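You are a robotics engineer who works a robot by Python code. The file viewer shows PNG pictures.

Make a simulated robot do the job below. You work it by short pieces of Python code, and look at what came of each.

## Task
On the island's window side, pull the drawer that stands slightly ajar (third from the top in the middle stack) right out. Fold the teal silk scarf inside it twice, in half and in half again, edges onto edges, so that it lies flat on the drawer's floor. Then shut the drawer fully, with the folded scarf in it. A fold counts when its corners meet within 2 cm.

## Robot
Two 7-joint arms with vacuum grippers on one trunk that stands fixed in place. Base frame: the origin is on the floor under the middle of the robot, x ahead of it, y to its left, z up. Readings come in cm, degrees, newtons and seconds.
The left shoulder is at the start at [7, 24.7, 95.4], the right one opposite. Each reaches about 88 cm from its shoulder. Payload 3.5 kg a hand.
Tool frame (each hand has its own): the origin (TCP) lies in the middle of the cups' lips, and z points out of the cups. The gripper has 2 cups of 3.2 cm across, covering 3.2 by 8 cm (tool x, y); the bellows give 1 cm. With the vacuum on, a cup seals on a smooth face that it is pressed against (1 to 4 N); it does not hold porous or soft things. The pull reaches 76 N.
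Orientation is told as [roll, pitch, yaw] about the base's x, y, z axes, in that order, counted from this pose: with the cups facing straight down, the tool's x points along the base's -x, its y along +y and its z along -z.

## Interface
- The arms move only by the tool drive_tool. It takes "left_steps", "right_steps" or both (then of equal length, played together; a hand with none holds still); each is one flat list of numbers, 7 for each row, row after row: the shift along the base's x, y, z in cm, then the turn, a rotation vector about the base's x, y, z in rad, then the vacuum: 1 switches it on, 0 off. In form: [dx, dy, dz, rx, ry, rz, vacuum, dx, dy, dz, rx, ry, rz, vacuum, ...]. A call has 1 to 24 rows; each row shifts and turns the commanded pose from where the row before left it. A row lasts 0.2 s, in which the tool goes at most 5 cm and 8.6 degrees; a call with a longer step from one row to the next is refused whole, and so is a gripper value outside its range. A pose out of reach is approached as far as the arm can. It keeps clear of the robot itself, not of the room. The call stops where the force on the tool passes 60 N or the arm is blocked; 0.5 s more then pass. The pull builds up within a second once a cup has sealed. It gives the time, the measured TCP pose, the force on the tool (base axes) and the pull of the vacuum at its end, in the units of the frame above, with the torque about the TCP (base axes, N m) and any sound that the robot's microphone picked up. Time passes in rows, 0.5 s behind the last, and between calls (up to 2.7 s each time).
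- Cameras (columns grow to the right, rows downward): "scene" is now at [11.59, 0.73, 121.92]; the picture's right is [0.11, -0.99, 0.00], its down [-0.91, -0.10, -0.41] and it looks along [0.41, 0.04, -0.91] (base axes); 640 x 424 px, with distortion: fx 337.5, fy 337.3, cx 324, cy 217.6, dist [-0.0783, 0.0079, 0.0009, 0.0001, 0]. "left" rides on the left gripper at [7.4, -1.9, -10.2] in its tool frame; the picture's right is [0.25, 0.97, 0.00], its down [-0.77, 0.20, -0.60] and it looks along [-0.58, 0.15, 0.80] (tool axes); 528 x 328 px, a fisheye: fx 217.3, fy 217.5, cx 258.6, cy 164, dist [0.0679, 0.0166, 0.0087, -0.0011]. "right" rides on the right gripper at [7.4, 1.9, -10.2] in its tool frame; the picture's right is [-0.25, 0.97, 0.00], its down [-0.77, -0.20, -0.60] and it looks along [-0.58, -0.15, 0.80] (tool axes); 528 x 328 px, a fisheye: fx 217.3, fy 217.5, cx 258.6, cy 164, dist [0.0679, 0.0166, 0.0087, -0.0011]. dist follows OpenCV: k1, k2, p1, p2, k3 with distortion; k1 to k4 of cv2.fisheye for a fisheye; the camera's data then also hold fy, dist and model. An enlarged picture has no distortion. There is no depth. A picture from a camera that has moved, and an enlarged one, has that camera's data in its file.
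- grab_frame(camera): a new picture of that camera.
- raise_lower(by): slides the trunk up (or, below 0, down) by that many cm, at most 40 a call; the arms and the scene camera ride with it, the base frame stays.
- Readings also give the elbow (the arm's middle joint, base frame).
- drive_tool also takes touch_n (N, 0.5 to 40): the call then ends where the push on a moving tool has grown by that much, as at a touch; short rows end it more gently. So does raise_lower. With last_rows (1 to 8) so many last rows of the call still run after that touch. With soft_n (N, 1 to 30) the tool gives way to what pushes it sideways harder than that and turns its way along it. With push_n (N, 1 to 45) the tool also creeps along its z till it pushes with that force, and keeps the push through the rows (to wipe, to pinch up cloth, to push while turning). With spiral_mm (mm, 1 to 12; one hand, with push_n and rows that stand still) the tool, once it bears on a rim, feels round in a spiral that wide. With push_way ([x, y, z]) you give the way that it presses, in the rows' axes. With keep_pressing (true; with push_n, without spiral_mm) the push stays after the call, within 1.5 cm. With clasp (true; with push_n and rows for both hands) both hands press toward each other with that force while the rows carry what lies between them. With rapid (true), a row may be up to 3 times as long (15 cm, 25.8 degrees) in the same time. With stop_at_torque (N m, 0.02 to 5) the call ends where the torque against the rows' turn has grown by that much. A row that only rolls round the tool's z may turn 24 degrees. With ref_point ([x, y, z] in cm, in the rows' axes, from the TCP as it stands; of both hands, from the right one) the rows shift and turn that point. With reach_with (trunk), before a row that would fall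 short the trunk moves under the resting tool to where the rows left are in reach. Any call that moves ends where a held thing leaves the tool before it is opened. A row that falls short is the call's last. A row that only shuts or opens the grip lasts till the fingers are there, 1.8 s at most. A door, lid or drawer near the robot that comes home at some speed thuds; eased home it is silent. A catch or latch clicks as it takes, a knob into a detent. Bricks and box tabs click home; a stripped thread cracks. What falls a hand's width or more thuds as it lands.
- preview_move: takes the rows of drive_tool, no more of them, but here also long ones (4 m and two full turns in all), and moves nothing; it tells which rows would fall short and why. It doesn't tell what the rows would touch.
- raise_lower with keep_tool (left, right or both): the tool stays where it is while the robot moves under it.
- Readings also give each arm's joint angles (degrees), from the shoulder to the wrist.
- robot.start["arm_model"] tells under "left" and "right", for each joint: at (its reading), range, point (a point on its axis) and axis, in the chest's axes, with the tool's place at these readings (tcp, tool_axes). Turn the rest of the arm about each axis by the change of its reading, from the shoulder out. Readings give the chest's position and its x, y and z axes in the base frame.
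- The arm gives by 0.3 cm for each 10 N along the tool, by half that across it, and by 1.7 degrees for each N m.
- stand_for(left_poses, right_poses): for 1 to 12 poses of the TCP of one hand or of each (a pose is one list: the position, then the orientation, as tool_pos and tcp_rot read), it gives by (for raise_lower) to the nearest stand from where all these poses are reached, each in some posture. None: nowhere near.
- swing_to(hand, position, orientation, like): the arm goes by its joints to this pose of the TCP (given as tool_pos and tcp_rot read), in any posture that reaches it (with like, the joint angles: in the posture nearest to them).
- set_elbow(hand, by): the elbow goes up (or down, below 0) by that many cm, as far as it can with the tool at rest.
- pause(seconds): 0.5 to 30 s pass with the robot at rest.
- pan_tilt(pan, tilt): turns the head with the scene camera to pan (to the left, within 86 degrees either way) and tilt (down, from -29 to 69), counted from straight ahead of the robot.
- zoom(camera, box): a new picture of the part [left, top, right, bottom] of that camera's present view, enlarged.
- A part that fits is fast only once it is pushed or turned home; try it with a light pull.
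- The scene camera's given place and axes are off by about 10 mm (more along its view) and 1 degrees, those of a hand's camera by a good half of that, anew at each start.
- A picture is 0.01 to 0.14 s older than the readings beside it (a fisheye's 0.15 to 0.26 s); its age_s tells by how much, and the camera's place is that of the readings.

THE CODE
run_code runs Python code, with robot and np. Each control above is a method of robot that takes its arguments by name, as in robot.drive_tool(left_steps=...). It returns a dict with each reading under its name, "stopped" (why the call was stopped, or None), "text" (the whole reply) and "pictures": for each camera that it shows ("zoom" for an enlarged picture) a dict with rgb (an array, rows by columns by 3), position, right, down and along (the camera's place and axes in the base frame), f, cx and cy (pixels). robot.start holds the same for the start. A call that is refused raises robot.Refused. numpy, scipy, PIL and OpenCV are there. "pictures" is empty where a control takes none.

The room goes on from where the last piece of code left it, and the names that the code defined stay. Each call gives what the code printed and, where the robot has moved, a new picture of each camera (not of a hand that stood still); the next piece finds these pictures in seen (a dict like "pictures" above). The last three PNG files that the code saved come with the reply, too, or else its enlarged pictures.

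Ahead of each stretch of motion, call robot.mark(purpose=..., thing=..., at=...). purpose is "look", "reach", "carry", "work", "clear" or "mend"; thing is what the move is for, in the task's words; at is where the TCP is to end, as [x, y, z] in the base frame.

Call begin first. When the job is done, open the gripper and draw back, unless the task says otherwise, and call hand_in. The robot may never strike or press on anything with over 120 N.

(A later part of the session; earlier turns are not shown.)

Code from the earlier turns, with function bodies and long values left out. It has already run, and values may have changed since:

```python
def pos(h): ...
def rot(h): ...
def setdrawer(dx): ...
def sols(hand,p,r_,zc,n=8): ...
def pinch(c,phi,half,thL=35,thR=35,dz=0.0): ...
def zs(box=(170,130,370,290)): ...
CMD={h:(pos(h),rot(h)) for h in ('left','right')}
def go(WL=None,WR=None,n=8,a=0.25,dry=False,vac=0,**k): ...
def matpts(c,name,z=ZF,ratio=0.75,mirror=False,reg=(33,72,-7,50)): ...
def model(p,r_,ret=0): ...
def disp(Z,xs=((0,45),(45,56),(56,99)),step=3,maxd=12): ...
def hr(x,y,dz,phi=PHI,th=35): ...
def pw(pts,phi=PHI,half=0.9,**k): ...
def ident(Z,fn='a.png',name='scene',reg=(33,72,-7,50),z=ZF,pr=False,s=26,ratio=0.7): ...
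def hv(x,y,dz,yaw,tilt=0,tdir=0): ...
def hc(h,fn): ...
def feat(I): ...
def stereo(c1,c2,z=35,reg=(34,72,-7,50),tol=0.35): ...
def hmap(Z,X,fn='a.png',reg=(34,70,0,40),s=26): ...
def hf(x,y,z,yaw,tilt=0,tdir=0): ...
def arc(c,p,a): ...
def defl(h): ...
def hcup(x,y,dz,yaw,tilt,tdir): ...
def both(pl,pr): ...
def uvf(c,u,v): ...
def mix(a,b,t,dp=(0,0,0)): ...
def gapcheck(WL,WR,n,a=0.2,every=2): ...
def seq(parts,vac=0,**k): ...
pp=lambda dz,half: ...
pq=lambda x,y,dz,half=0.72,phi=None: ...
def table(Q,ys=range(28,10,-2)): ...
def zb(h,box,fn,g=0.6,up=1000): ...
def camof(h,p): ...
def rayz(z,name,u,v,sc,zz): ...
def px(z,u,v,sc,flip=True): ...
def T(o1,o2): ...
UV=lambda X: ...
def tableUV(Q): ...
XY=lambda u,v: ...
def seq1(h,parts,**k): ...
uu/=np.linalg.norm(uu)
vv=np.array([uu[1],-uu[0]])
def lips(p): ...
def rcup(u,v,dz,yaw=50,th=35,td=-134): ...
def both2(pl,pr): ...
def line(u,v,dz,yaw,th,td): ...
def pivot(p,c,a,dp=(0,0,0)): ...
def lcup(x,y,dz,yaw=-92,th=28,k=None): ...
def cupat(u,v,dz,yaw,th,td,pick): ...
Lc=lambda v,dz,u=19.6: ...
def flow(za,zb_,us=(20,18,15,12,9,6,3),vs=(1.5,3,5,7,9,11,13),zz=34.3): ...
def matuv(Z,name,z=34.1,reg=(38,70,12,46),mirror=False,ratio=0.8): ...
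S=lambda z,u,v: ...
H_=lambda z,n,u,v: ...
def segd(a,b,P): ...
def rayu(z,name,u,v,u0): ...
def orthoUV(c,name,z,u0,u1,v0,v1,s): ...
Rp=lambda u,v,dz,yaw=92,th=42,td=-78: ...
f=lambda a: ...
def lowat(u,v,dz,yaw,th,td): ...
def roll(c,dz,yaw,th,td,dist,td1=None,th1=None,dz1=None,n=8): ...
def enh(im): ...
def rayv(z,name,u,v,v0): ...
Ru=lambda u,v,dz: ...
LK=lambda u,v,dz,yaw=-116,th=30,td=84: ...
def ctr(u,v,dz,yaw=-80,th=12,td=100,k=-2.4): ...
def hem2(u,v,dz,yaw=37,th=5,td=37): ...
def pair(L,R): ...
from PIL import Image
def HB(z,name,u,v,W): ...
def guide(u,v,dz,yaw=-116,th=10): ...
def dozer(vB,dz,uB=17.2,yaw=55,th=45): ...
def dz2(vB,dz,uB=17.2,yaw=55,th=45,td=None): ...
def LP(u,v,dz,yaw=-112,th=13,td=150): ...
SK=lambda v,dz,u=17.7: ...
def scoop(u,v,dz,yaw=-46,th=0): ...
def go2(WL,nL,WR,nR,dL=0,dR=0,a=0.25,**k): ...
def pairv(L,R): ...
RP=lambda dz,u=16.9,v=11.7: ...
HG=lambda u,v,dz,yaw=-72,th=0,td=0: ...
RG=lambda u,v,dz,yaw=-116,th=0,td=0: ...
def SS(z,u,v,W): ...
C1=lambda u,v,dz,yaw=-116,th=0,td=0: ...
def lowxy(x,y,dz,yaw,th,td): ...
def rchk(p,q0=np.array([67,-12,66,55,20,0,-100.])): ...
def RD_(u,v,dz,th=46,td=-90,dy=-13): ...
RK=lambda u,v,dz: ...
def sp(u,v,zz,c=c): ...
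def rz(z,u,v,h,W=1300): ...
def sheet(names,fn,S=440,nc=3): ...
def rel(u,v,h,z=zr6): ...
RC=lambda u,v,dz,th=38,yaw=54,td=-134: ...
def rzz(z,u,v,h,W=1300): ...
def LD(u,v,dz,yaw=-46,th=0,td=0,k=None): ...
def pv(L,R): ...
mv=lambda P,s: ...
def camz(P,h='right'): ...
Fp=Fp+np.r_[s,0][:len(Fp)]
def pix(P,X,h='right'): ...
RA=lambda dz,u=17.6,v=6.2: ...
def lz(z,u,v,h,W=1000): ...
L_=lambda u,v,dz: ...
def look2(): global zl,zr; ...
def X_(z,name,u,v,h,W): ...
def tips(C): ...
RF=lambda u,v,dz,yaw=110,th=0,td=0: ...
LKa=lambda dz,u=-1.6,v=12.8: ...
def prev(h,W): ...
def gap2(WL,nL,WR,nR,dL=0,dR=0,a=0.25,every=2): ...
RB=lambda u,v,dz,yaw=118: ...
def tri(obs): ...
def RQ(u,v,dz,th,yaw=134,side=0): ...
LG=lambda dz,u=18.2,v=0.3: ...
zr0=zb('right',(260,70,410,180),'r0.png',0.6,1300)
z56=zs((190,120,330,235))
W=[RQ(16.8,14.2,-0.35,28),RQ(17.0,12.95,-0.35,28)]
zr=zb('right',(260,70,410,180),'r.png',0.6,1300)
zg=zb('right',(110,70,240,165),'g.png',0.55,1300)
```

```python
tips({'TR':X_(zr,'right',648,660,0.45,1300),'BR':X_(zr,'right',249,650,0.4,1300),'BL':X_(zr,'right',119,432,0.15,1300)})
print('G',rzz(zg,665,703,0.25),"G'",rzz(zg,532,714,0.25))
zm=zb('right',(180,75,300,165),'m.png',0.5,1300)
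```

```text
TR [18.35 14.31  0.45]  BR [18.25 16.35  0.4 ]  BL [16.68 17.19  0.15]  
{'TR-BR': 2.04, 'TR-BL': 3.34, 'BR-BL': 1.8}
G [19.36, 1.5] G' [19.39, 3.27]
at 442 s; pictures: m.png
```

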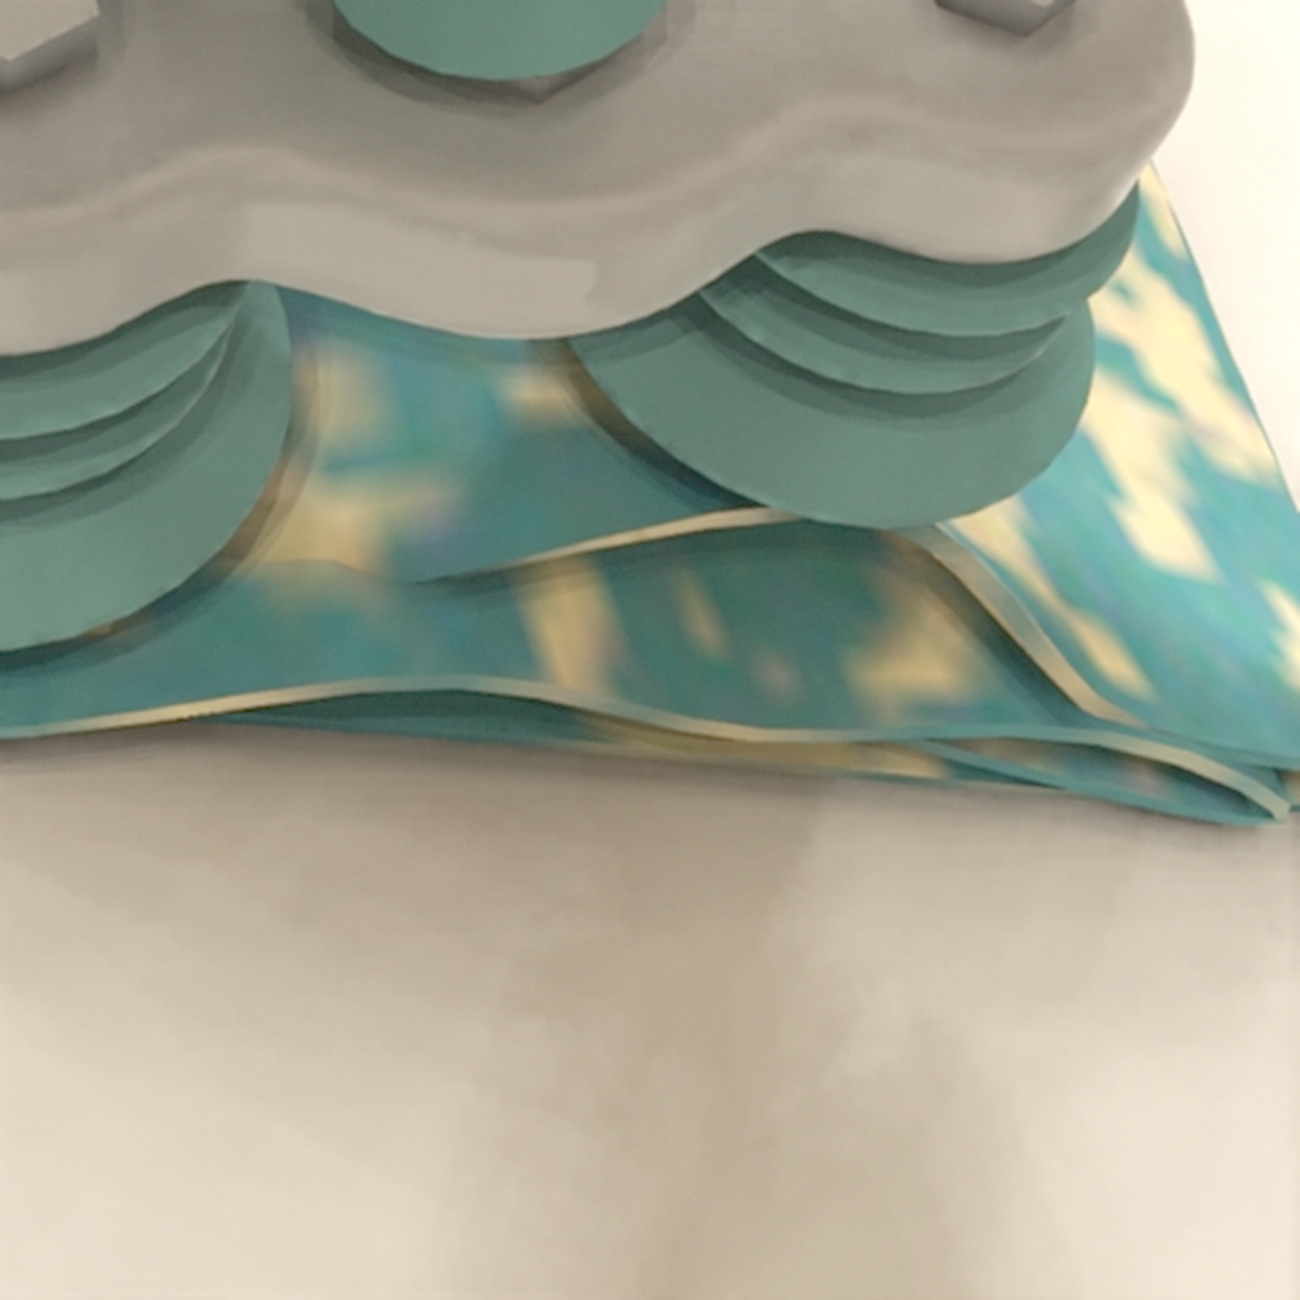

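```python
res=[]
for ly in (-100,-85,-70):
  for lth,ltd in ((35,145),(35,130),(42,135)):
    L=lowat(18.0,3.2,-0.35,ly,lth,ltd)
    for nm,R in (('RQ134',RQ(17.2,13.7,-0.2,30,134)),('RQ155',RQ(17.2,13.7,-0.2,30,155)),('l110',lowat(17.2,13.7,-0.2,110,32,-110)),('l90',lowat(17.2,13.7,-0.2,90,35,-115)),('RC',RC(17.2,13.7,-0.2))):
        g=pv(L,R); print(ly,lth,ltd,nm,'gap %.1f'%g[0],g[1],g[2],g[3],'err %.1f %.1f'%(g[4],g[5]),'camz %.1f %.1f'%(camz(L,'left'),camz(R)),round(g[6][6]))
```

```text
-100 35 145 RQ134 gap 2.5 (11, 1) (6.8, 'h2', 14) (8.4, 'wallR', 9) err 0.0 0.0 camz 8.0 10.4 -144
-100 35 145 RQ155 gap 3.0 (12, 1) (6.8, 'h2', 14) (8.8, 'wallR', 15) err 0.0 0.0 camz 8.0 10.4 -144
-100 35 145 l110 gap 3.2 (11, 12) (6.8, 'h2', 14) (6.1, 'wallR', 9) err 0.0 0.0 camz 8.0 7.0 -144
-100 35 145 l90 gap 3.4 (11, 11) (6.8, 'h2', 14) (4.7, 'wallR', 14) err 0.0 0.0 camz 8.0 5.8 -144
-100 35 145 RC gap 4.3 (11, 11) (6.8, 'h2', 14) (3.5, 'wallR', 13) err 0.0 0.0 camz 8.0 4.8 -144
-100 35 130 RQ134 gap 3.3 (11, 1) (5.5, 'h2', 14) (8.4, 'wallR', 9) err 0.0 0.0 camz 6.9 10.4 -144
-100 35 130 RQ155 gap 3.7 (12, 1) (5.5, 'h2', 14) (8.8, 'wallR', 15) err 0.0 0.0 camz 6.9 10.4 -144
-100 35 130 l110 gap 3.3 (1, 1) (5.5, 'h2', 14) (6.1, 'wallR', 9) err 0.0 0.0 camz 6.9 7.0 -144
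-100 35 130 l90 gap 4.3 (1, 1) (5.5, 'h2', 14) (4.7, 'wallR', 14) err 0.0 0.0 camz 6.9 5.8 -144
-100 35 130 RC gap 5.3 (11, 11) (5.5, 'h2', 14) (3.5, 'wallR', 13) err 0.0 0.0 camz 6.9 4.8 -144
-100 42 135 RQ134 gap 2.9 (11, 1) (8.2, 'cab', 17) (8.4, 'wallR', 9) err 0.0 0.0 camz 6.2 10.4 -148
-100 42 135 RQ155 gap 3.3 (11, 1) (8.2, 'cab', 17) (8.8, 'wallR', 15) err 0.0 0.0 camz 6.2 10.4 -148
-100 42 135 l110 gap 3.4 (1, 1) (8.2, 'cab', 17) (6.1, 'wallR', 9) err 0.0 0.0 camz 6.2 7.0 -148
-100 42 135 l90 gap 4.0 (11, 11) (8.2, 'cab', 17) (4.7, 'wallR', 14) err 0.0 0.0 camz 6.2 5.8 -148
-100 42 135 RC gap 5.1 (11, 11) (8.2, 'cab', 17) (3.5, 'wallR', 13) err 0.0 0.0 camz 6.2 4.8 -148
-85 35 145 RQ134 gap 3.0 (12, 1) (6.9, 'h2', 14) (8.4, 'wallR', 9) err 0.0 0.0 camz 6.9 10.4 -132
-85 35 145 RQ155 gap 2.9 (12, 1) (6.9, 'h2', 14) (8.8, 'wallR', 15) err 0.0 0.0 camz 6.9 10.4 -132
-85 35 145 l110 gap 3.5 (1, 1) (6.9, 'h2', 14) (6.1, 'wallR', 9) err 0.0 0.0 camz 6.9 7.0 -132
-85 35 145 l90 gap 4.4 (11, 11) (6.9, 'h2', 14) (4.7, 'wallR', 14) err 0.0 0.0 camz 6.9 5.8 -132
-85 35 145 RC gap 5.4 (11, 11) (6.9, 'h2', 14) (3.5, 'wallR', 13) err 0.0 0.0 camz 6.9 4.8 -132
-85 35 130 RQ134 gap 3.4 (1, 1) (5.6, 'h2', 13) (8.4, 'wallR', 9) err 0.0 0.0 camz 6.1 10.4 -132
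-85 35 130 RQ155 gap 3.6 (12, 1) (5.6, 'h2', 13) (8.8, 'wallR', 15) err 0.0 0.0 camz 6.1 10.4 -132
-85 35 130 l110 gap 3.3 (1, 1) (5.6, 'h2', 13) (6.1, 'wallR', 9) err 0.0 0.0 camz 6.1 7.0 -132
-85 35 130 l90 gap 4.3 (1, 1) (5.6, 'h2', 13) (4.7, 'wallR', 14) err 0.0 0.0 camz 6.1 5.8 -132
-85 35 130 RC gap 6.4 (11, 11) (5.6, 'h2', 13) (3.5, 'wallR', 13) err 0.0 0.0 camz 6.1 4.8 -132
-85 42 135 RQ134 gap 3.4 (1, 1) (8.1, 'cab', 17) (8.4, 'wallR', 9) err 0.0 0.0 camz 5.1 10.4 -136
-85 42 135 RQ155 gap 3.3 (12, 1) (8.1, 'cab', 17) (8.8, 'wallR', 15) err 0.0 0.0 camz 5.1 10.4 -136
-85 42 135 l110 gap 3.4 (1, 1) (8.1, 'cab', 17) (6.1, 'wallR', 9) err 0.0 0.0 camz 5.1 7.0 -136
-85 42 135 l90 gap 4.4 (1, 1) (8.1, 'cab', 17) (4.7, 'wallR', 14) err 0.0 0.0 camz 5.1 5.8 -136
-85 42 135 RC gap 6.2 (11, 11) (8.1, 'cab', 17) (3.5, 'wallR', 13) err 0.0 0.0 camz 5.1 4.8 -136
-70 35 145 RQ134 gap 2.9 (12, 1) (7.1, 'h2', 14) (8.4, 'wallR', 9) err 0.0 0.0 camz 6.1 10.4 -120
-70 35 145 RQ155 gap 2.9 (12, 1) (7.1, 'h2', 14) (8.8, 'wallR', 15) err 0.0 0.0 camz 6.1 10.4 -120
-70 35 145 l110 gap 3.5 (1, 1) (7.1, 'h2', 14) (6.1, 'wallR', 9) err 0.0 0.0 camz 6.1 7.0 -120
-70 35 145 l90 gap 4.5 (1, 1) (7.1, 'h2', 14) (4.7, 'wallR', 14) err 0.0 0.0 camz 6.1 5.8 -120
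-70 35 145 RC gap 6.5 (11, 11) (7.1, 'h2', 14) (3.5, 'wallR', 13) err 0.0 0.0 camz 6.1 4.8 -120
-70 35 130 RQ134 gap 3.4 (1, 1) (5.8, 'h2', 13) (8.4, 'wallR', 9) err 0.0 0.0 camz 5.5 10.4 -120
-70 35 130 RQ155 gap 3.5 (12, 1) (5.8, 'h2', 13) (8.8, 'wallR', 15) err 0.0 0.0 camz 5.5 10.4 -120
-70 35 130 l110 gap 3.3 (1, 1) (5.8, 'h2', 13) (6.1, 'wallR', 9) err 0.0 0.0 camz 5.5 7.0 -120
-70 35 130 l90 gap 4.3 (1, 1) (5.8, 'h2', 13) (4.7, 'wallR', 14) err 0.0 0.0 camz 5.5 5.8 -120
-70 35 130 RC gap 7.0 (1, 1) (5.8, 'h2', 13) (3.5, 'wallR', 13) err 0.0 0.0 camz 5.5 4.8 -120
-70 42 135 RQ134 gap 3.4 (1, 1) (8.2, 'cab', 17) (8.4, 'wallR', 9) err 0.0 0.0 camz 4.3 10.4 -123
-70 42 135 RQ155 gap 3.3 (12, 1) (8.2, 'cab', 17) (8.8, 'wallR', 15) err 0.0 0.0 camz 4.3 10.4 -123
-70 42 135 l110 gap 3.4 (1, 1) (8.2, 'cab', 17) (6.1, 'wallR', 9) err 0.0 0.0 camz 4.3 7.0 -123
-70 42 135 l90 gap 4.4 (1, 1) (8.2, 'cab', 17) (4.7, 'wallR', 14) err 0.0 0.0 camz 4.3 5.8 -123
-70 42 135 RC gap 7.1 (1, 1) (8.2, 'cab', 17) (3.5, 'wallR', 13) err 0.0 0.0 camz 4.3 4.8 -123
at 442 s; pictures: none, as the robot has not moved
```

```python
def LH(cu,cv,dz,td=145,th=35,yaw=-100):
    p=hv(0,0,dz,yaw,th,td); c=min([p[0]+p[1].apply([0,s,0]) for s in (2.4,-2.4)],key=lambda q:q[2]); return (p[0]+np.r_[XY(cu,cv)-c[:2],0],p[1])
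P=CMD['left']; c=min([P[0]+P[1].apply([0,s,0]) for s in (2.4,-2.4)],key=lambda q:q[2]); print(UV(c))
cu,cv=float((c[:2]-Fp[:2])@uu),float((c[:2]-Fp[:2])@vv)
W=[LH(cu-0.1,cv+1.15,-0.3,134)]
gapcheck(W,[CMD['right']],6,every=6)
robot.mark(purpose='work',thing='teal silk scarf',at=list(W[-1][0]))
r=go(W,None,n=6)
zr=zb('right',(260,70,410,180),'r.png',0.6,1300)
zg=zb('right',(130,70,260,165),'g.png',0.55,1300)
```

```text
[19.3  0.5  0.7]
6 [64.1 18.9 35.1] [54.9 15.3 34.9] gap 3.7 (5.2, 'h2', 14) (9.3, 'front', 15) err 0.0 0.0
every row is in reach
t 443.0 stopped None chest [-0.0, 0.04, 80.65] []
  left [64.05, 18.89, 35.04] [29.3, -19.8, -105.1] F [0.3, 1.2, 0.6] T [0.03, 0.01, 0.0] pull 0.1 q [79.0, 33.2, 58.1, 76.5, 16.3, 0.4, -144.7] el [37.6, 41.78, 73.19]
at 443 s; pictures: scene, left, r.png, g.png
```

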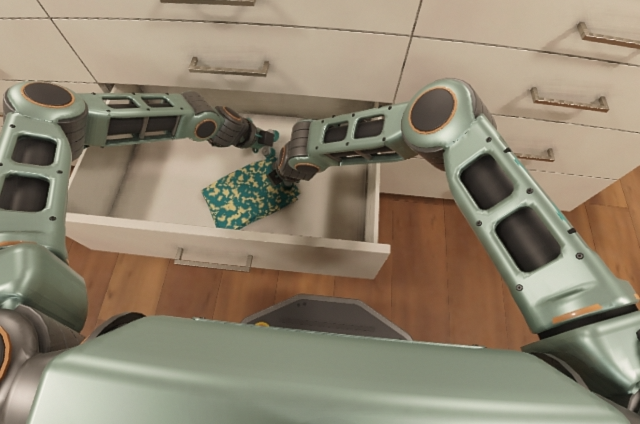

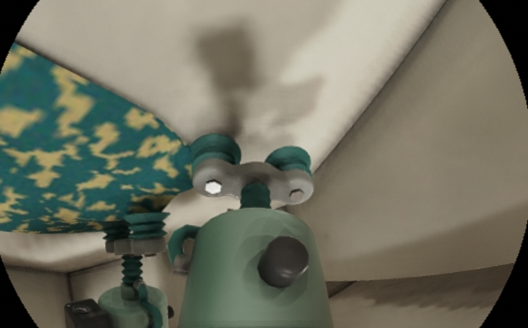

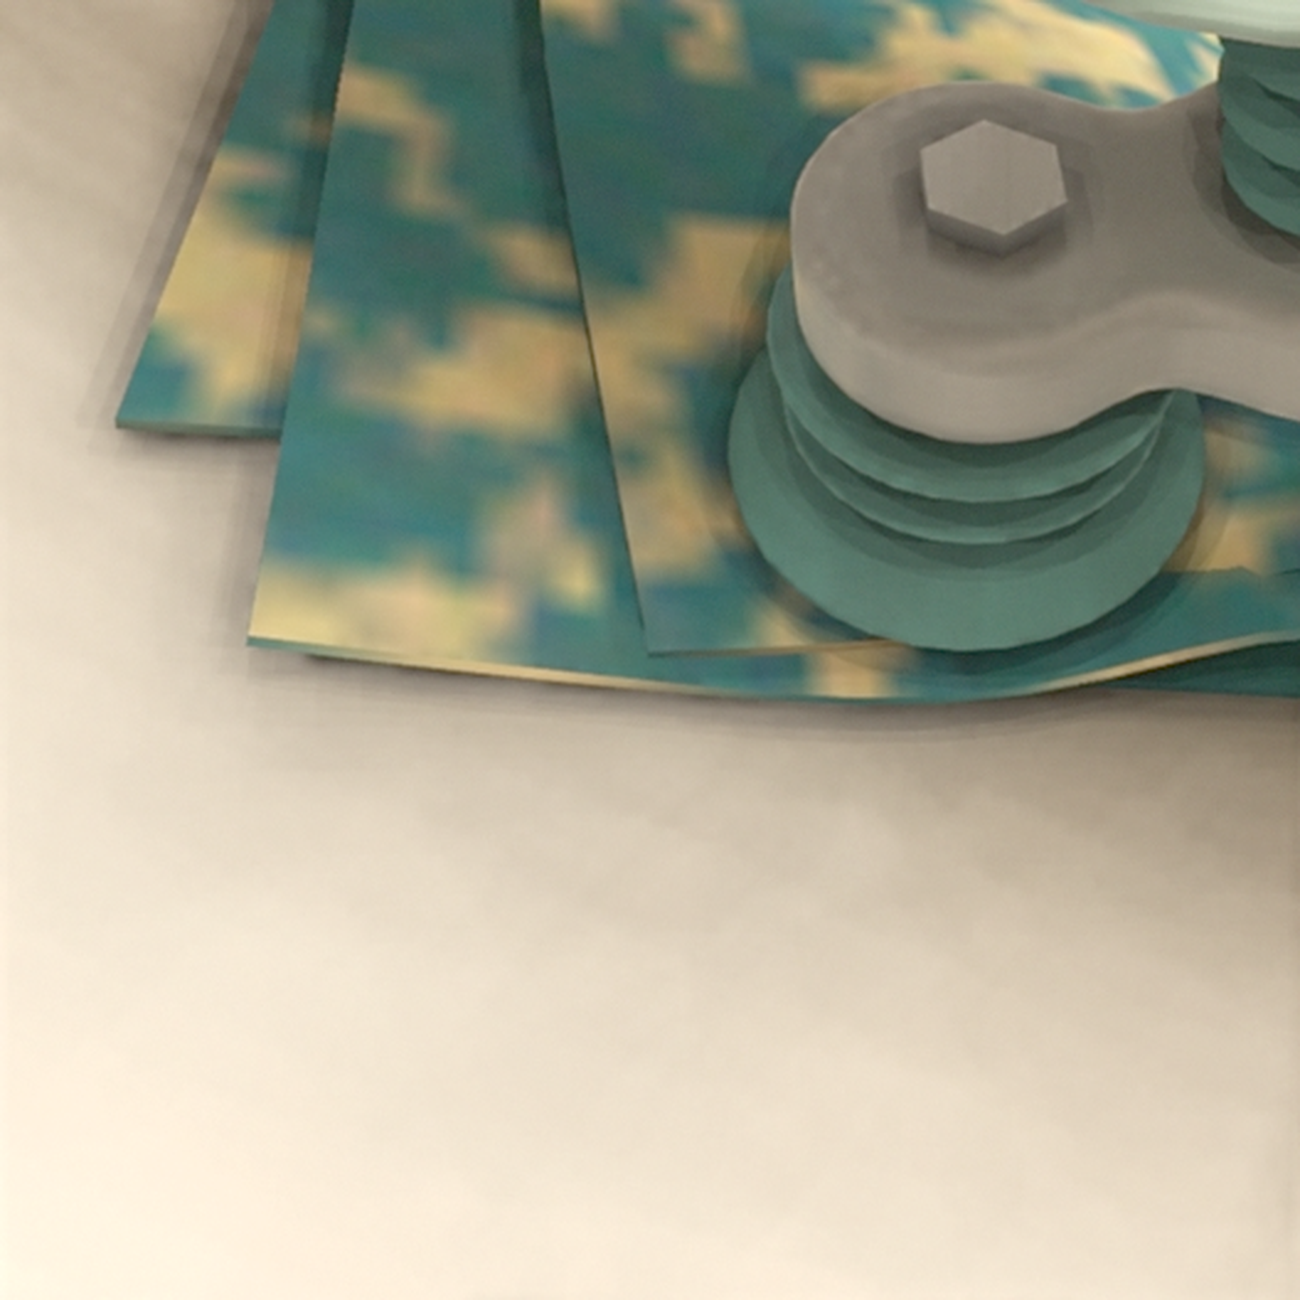

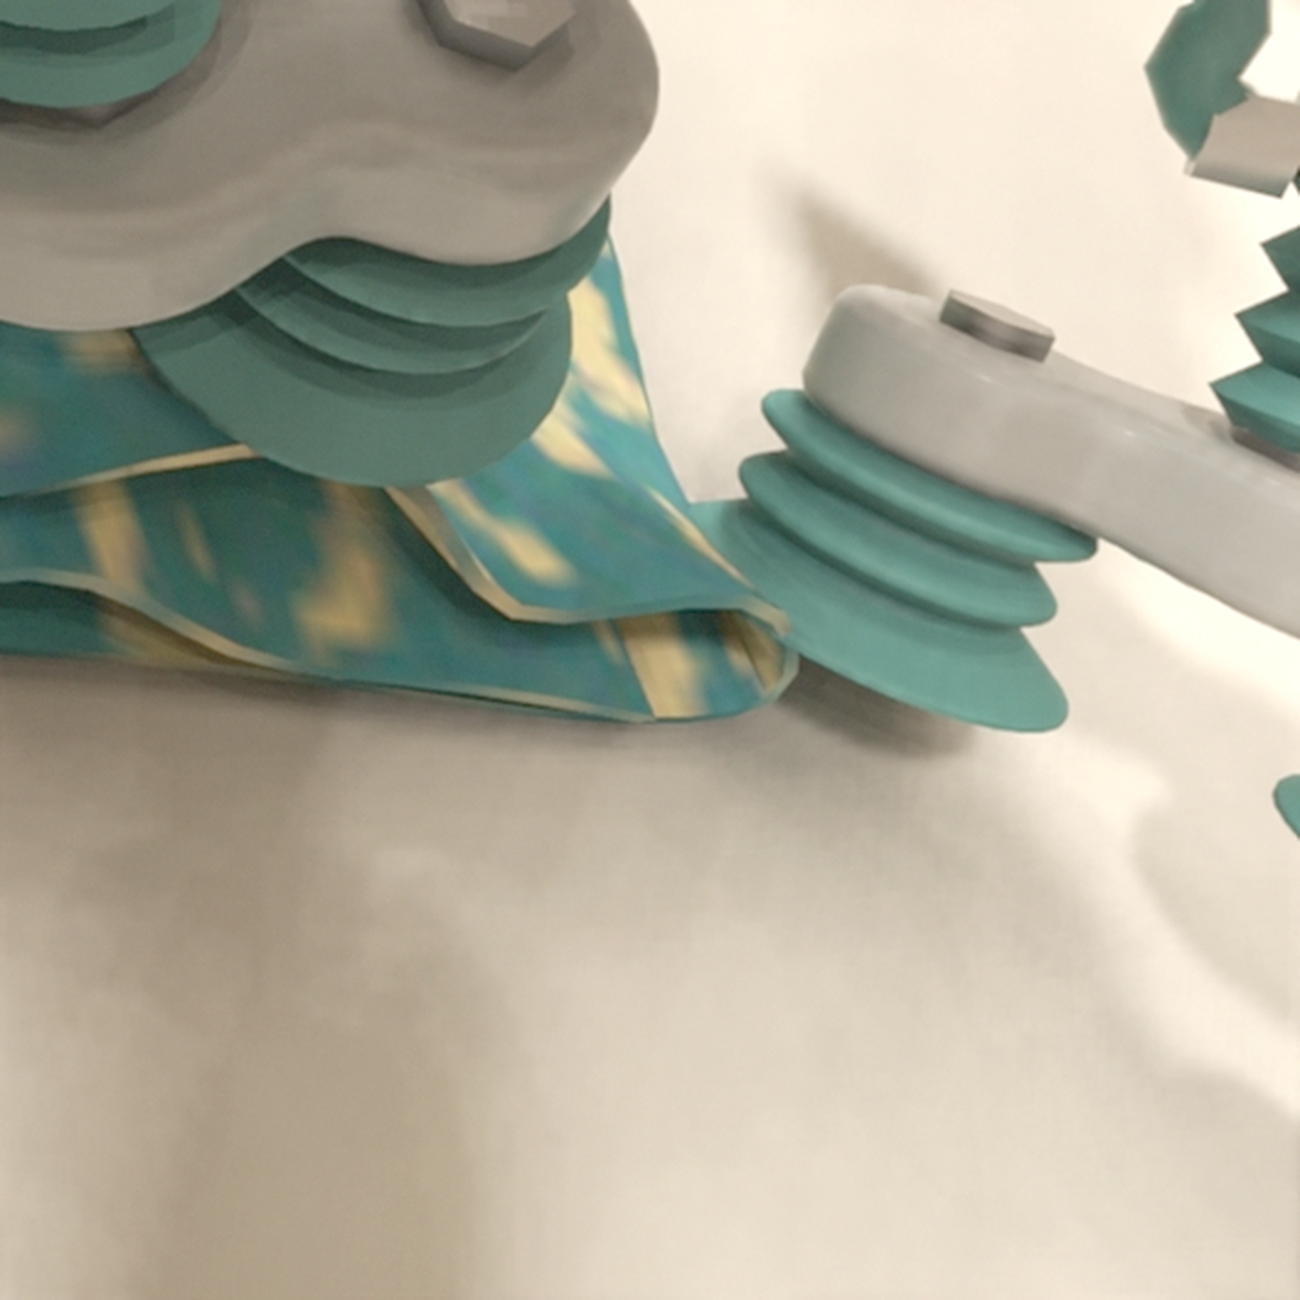

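```python
zg2=zb('right',(160,80,225,130),'g.png',0.5,1300)
zl=zb('left',(100,100,230,230),'l.png',0.6,1200)
z57=zs((190,120,330,235)); Image.fromarray(z57['rgb']).resize((1200,int(1200*z57['rgb'].shape[0]/z57['rgb'].shape[1]))).save('s.png')
print([rzz(zg,x,y,h) for x,y,h in ((650,718,0.2),(740,712,0.3),(795,660,0.8))])
print([np.round(UV(l),2) for l in lips((pos('left'),rot('left')))])
```

```text
[[19.22, 4.06], [19.26, 3.15], [19.07, 2.9]]
[array([21. , -1.1,  1.9]), array([17.8,  1.7, -0.3])]
at 443 s; pictures: g.png, l.png, s.png
```

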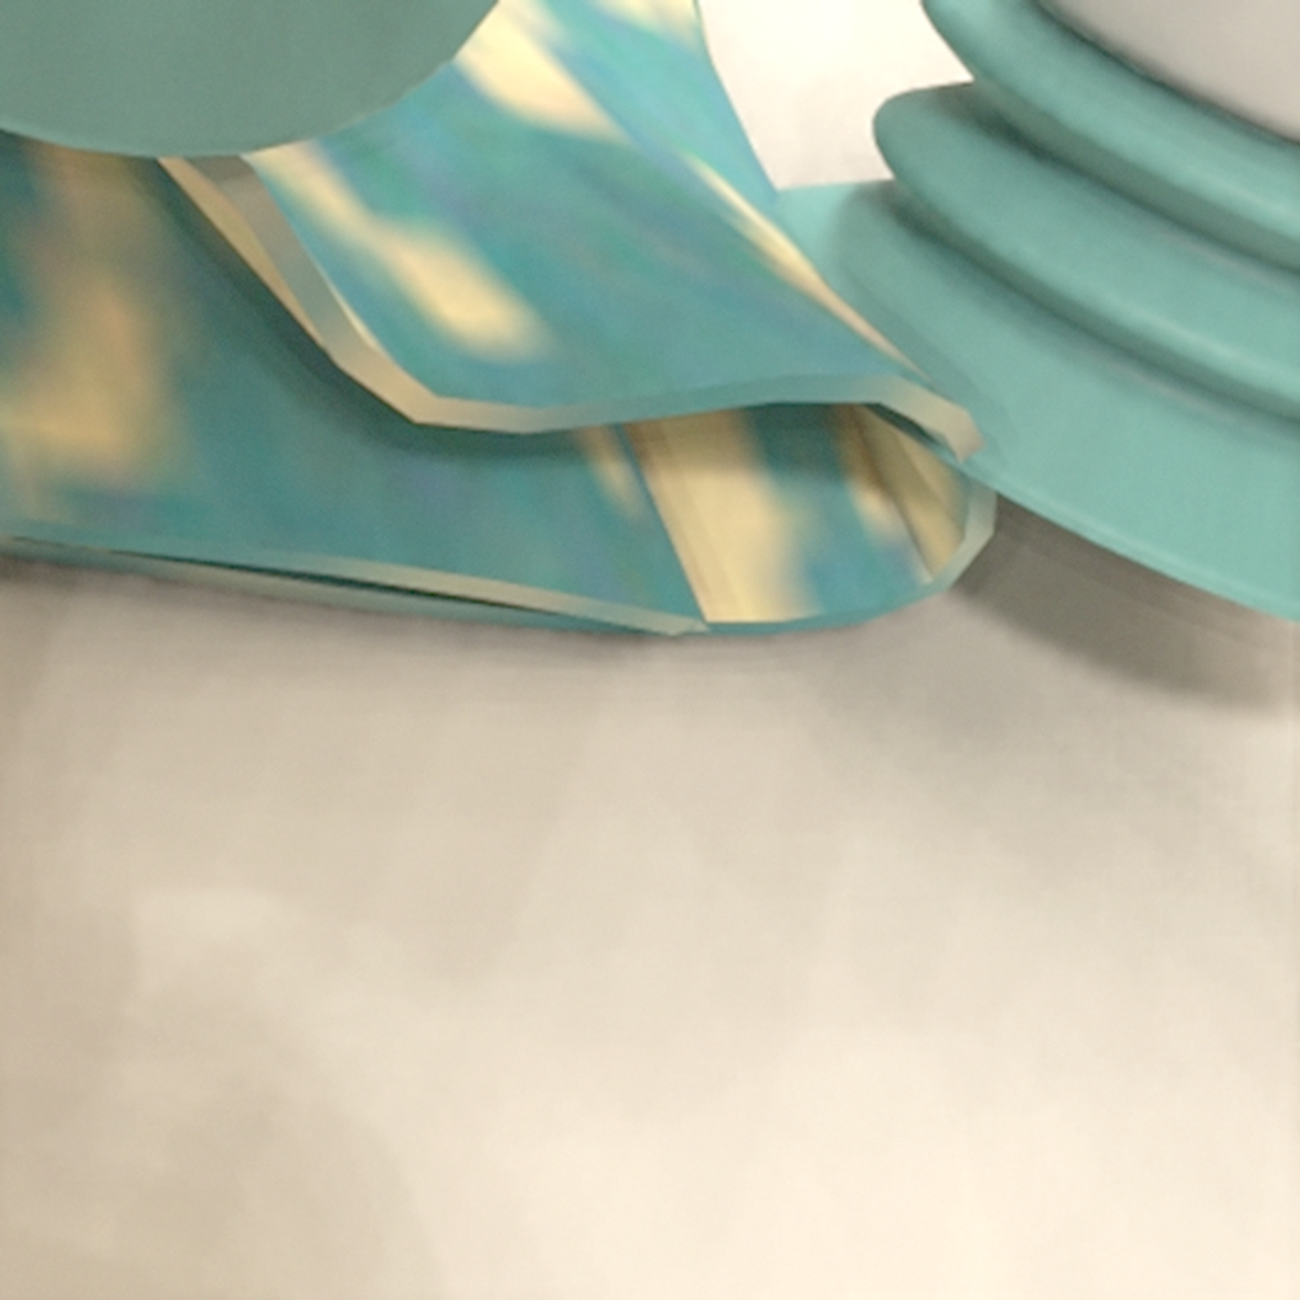

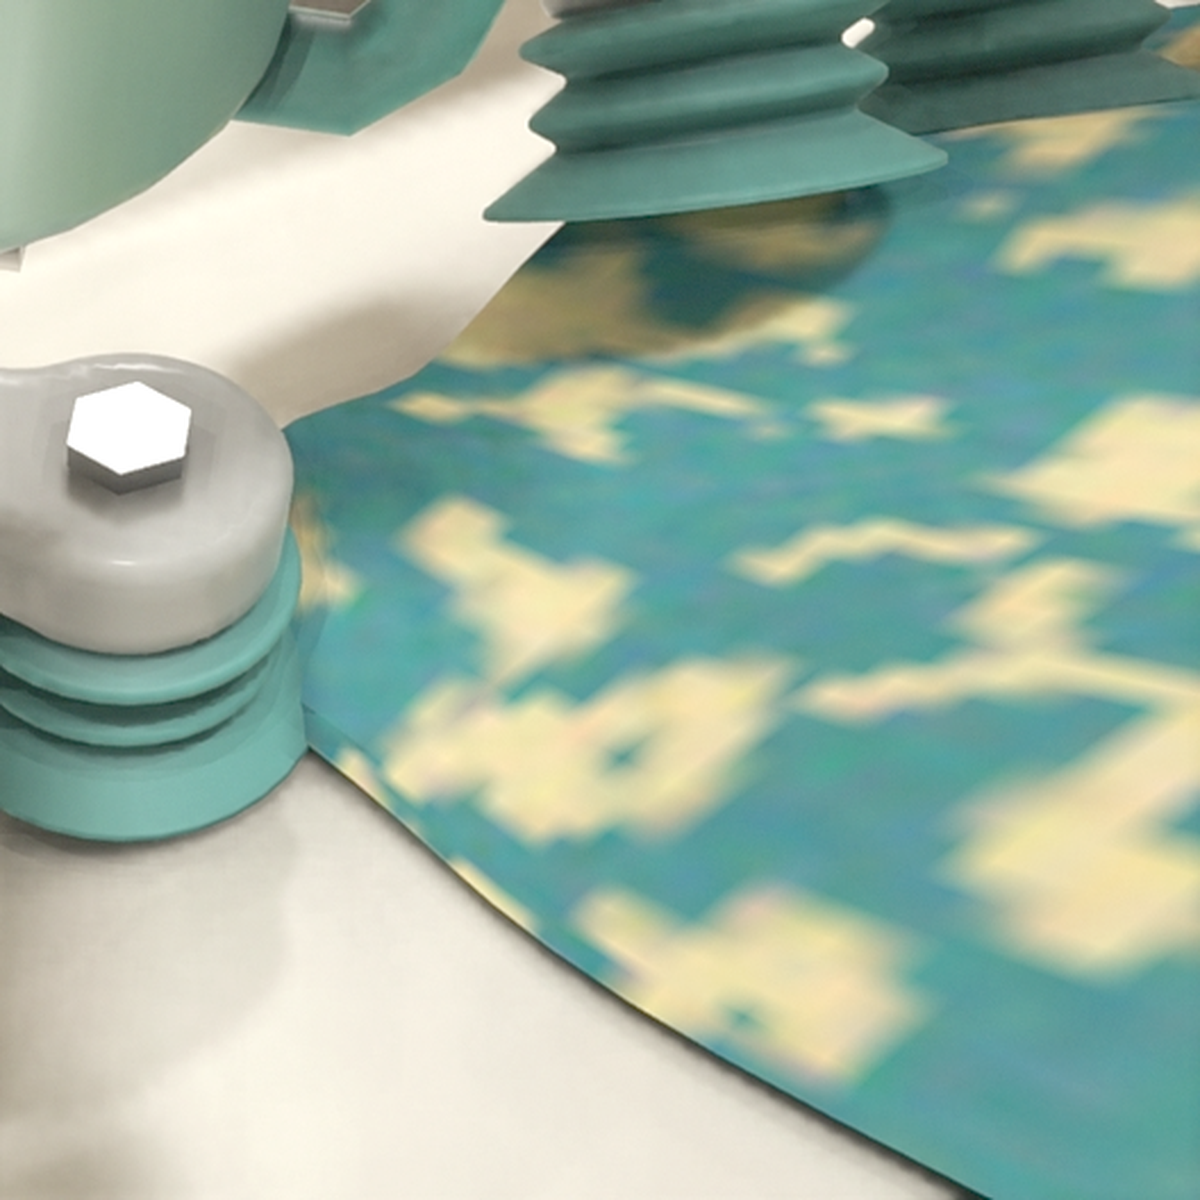

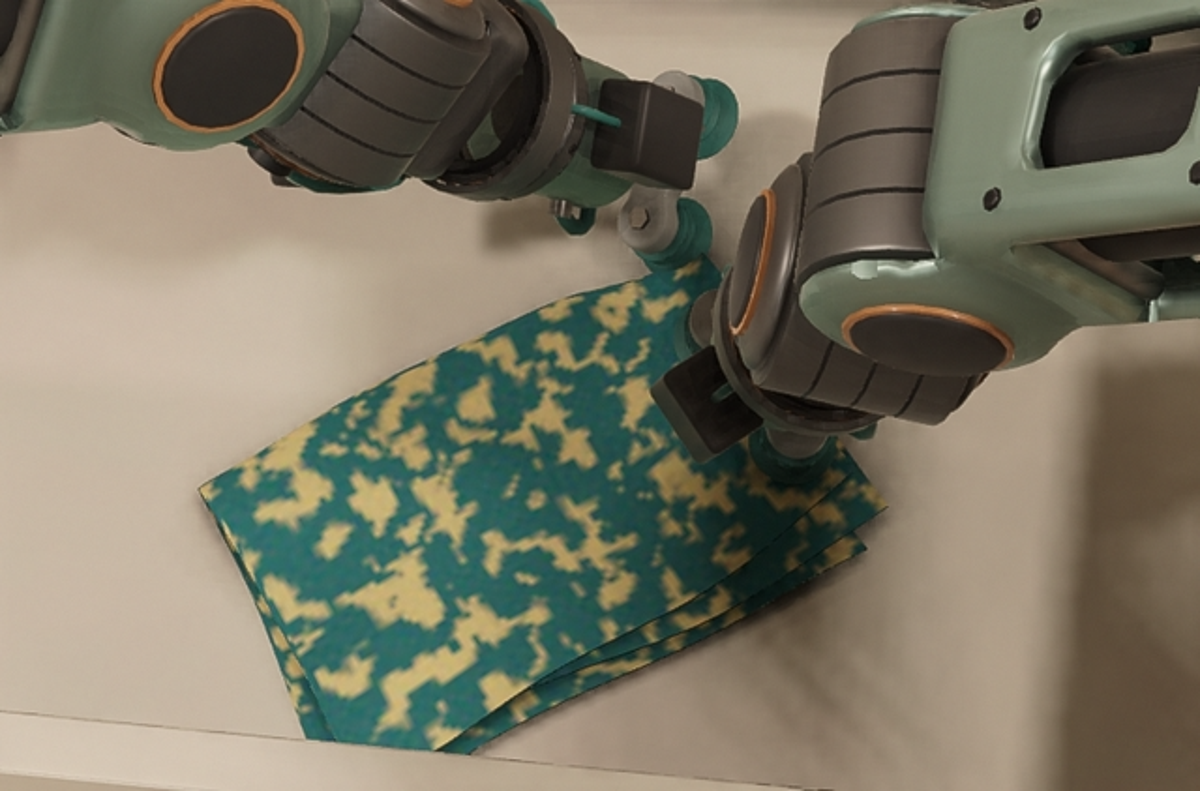

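```python
W=[RQ(17.0,13.25,0.2,28),RQ(16.95,13.5,0.43,28),RQ(16.5,14.8,0.43,28)]
robot.mark(purpose='work',thing='teal silk scarf',at=list(W[-1][0]))
r=go(None,W,n=9)
zr=zb('right',(260,70,410,180),'r.png',0.6,1300)
zg=zb('right',(130,70,260,165),'g.png',0.55,1300)
print([np.round(UV(l),2) for l in lips((pos('right'),rot('right')))])
```

```text
t 445.1 stopped None chest [0.01, 0.04, 80.65] []
  right [53.21, 14.31, 35.72] [-28.1, -0.2, 134.0] F [0.2, -0.6, 0.3] T [-0.01, 0.03, 0.0] pull 0.0 q [86.7, -14.8, 45.3, 72.8, 27.7, 12.3, -132.2] el [40.9, -13.35, 76.67]
[array([16.5, 14.9,  0.5]), array([16.5, 10.6,  2.8])]
at 445 s; pictures: scene, right, r.png, g.png
```

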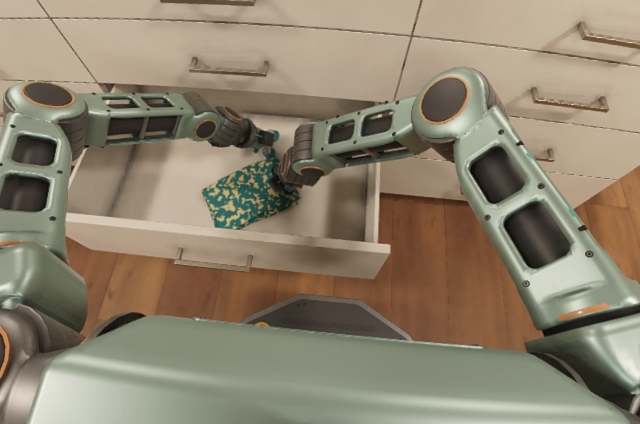

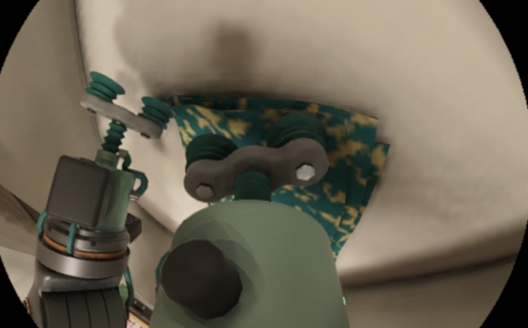

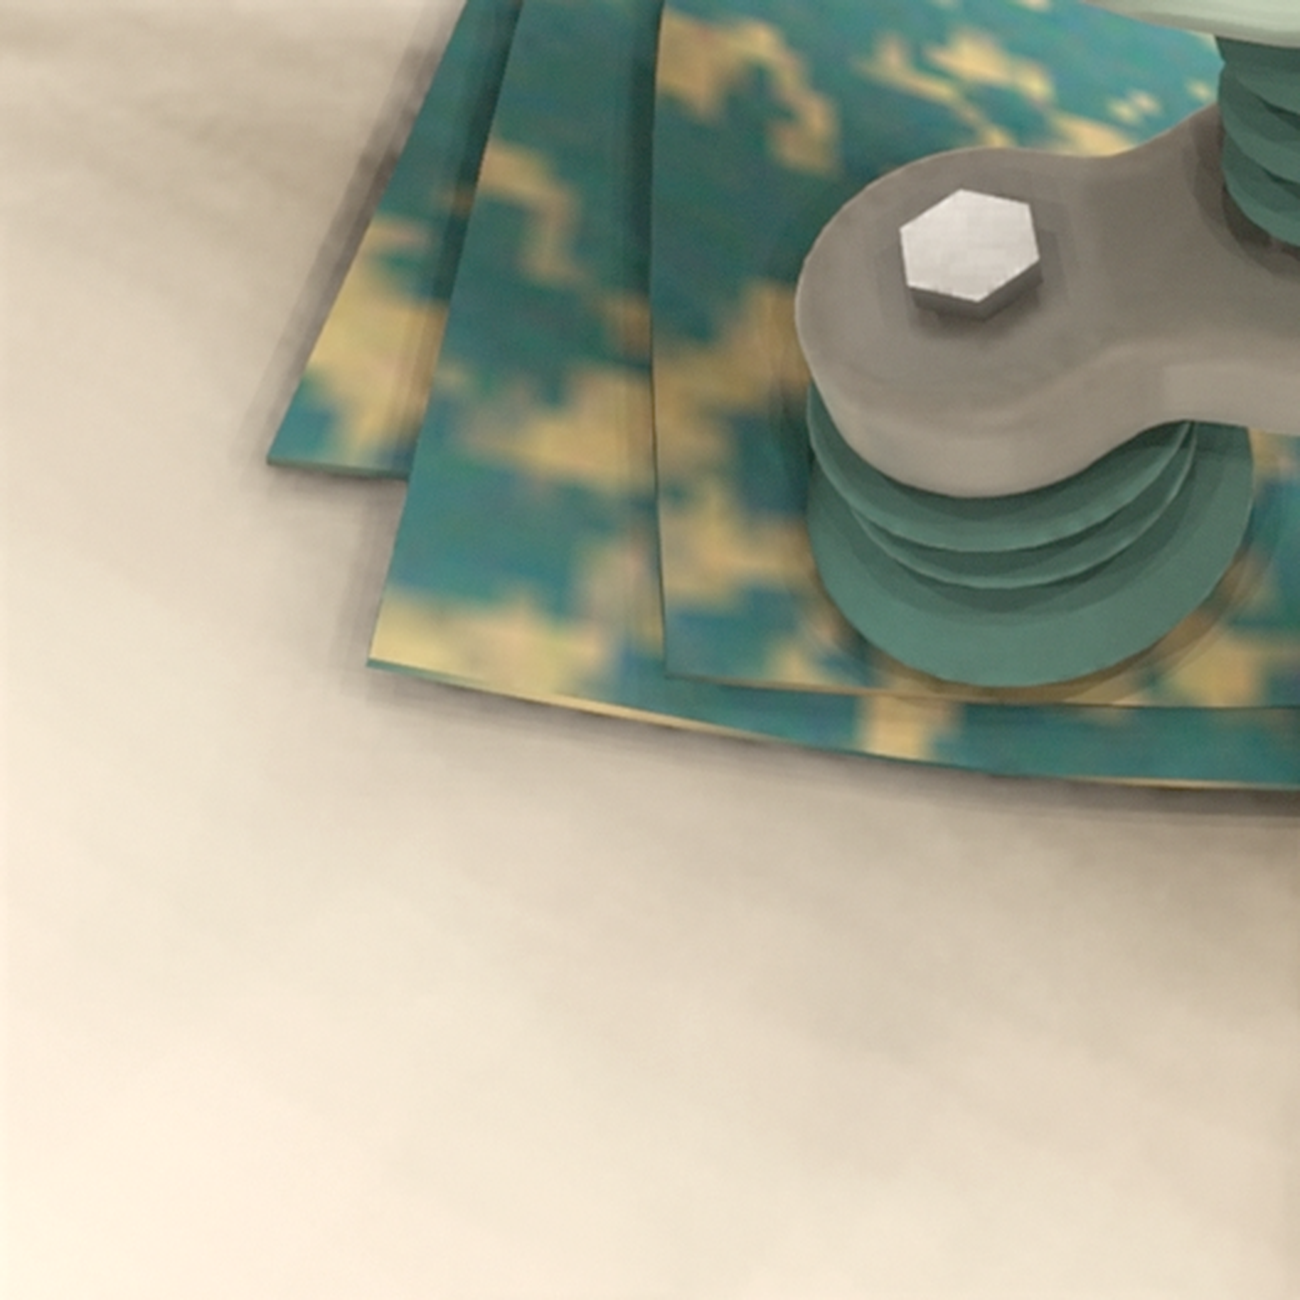

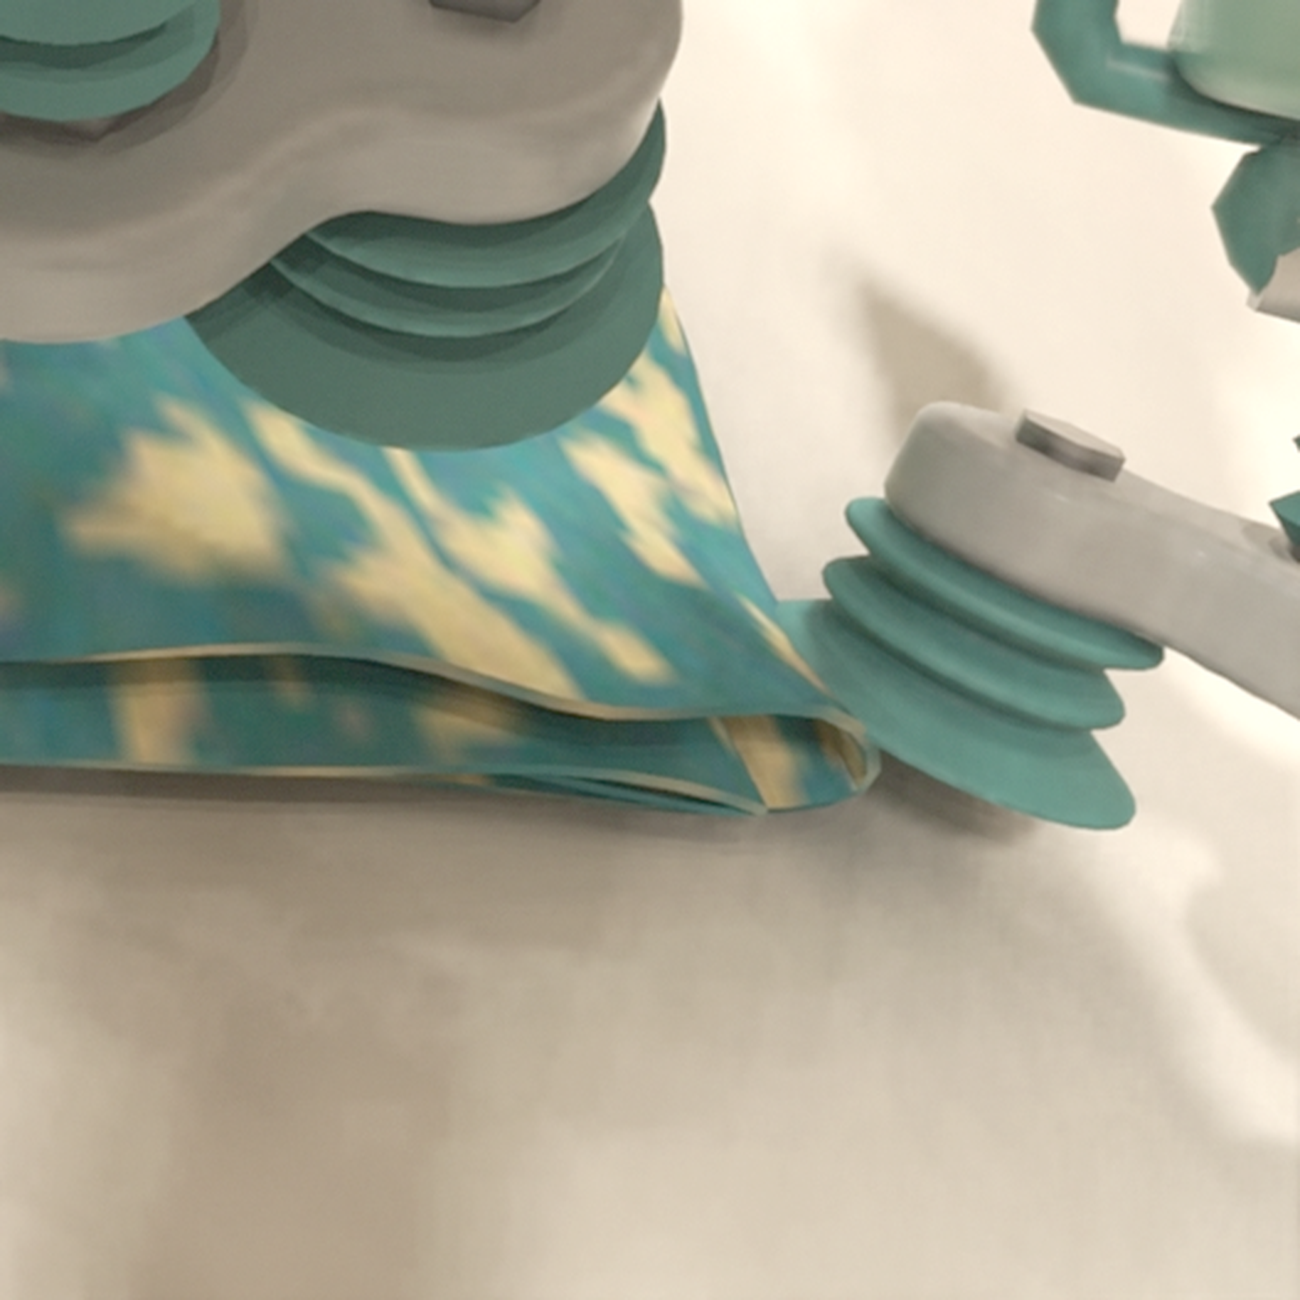

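```python
tips({'TR':X_(zr,'right',668,675,0.55,1300),'BR':X_(zr,'right',368,664,0.4,1300),'BL':X_(zr,'right',267,461,0.15,1300)})
print("G'",rzz(zg,765,808,0.25),'G',rzz(zg,880,765,0.8))
r=go(None,[RQ(15.95,15.7,0.43,28)],n=6)
zr=zb('right',(260,70,410,180),'r.png',0.6,1300)
zg=zb('right',(120,70,250,165),'g.png',0.55,1300)
print([np.round(UV(l),2) for l in lips((pos('right'),rot('right')))])
```

```text
TR [17.63 15.9   0.55]  BR [17.46 17.58  0.4 ]  BL [15.85 18.29  0.15]  
{'TR-BR': 1.7, 'TR-BL': 3.01, 'BR-BL': 1.77}
G' [19.2, 4.27] G [19.13, 3.37]
t 446.6 stopped None chest [-0.08, -0.04, 80.41] []
  right [52.32, 14.04, 35.56] [-28.1, -0.2, 134.0] F [1.2, 1.1, -0.3] T [0.0, -0.02, -0.02] pull 0.1 q [87.3, -14.0, 46.1, 75.6, 28.5, 14.1, -131.6] el [40.87, -14.04, 76.85]
[array([16.1, 15.7,  0.4]), array([16.1, 11.5,  2.6])]
at 447 s; pictures: scene, right, r.png, g.png
```

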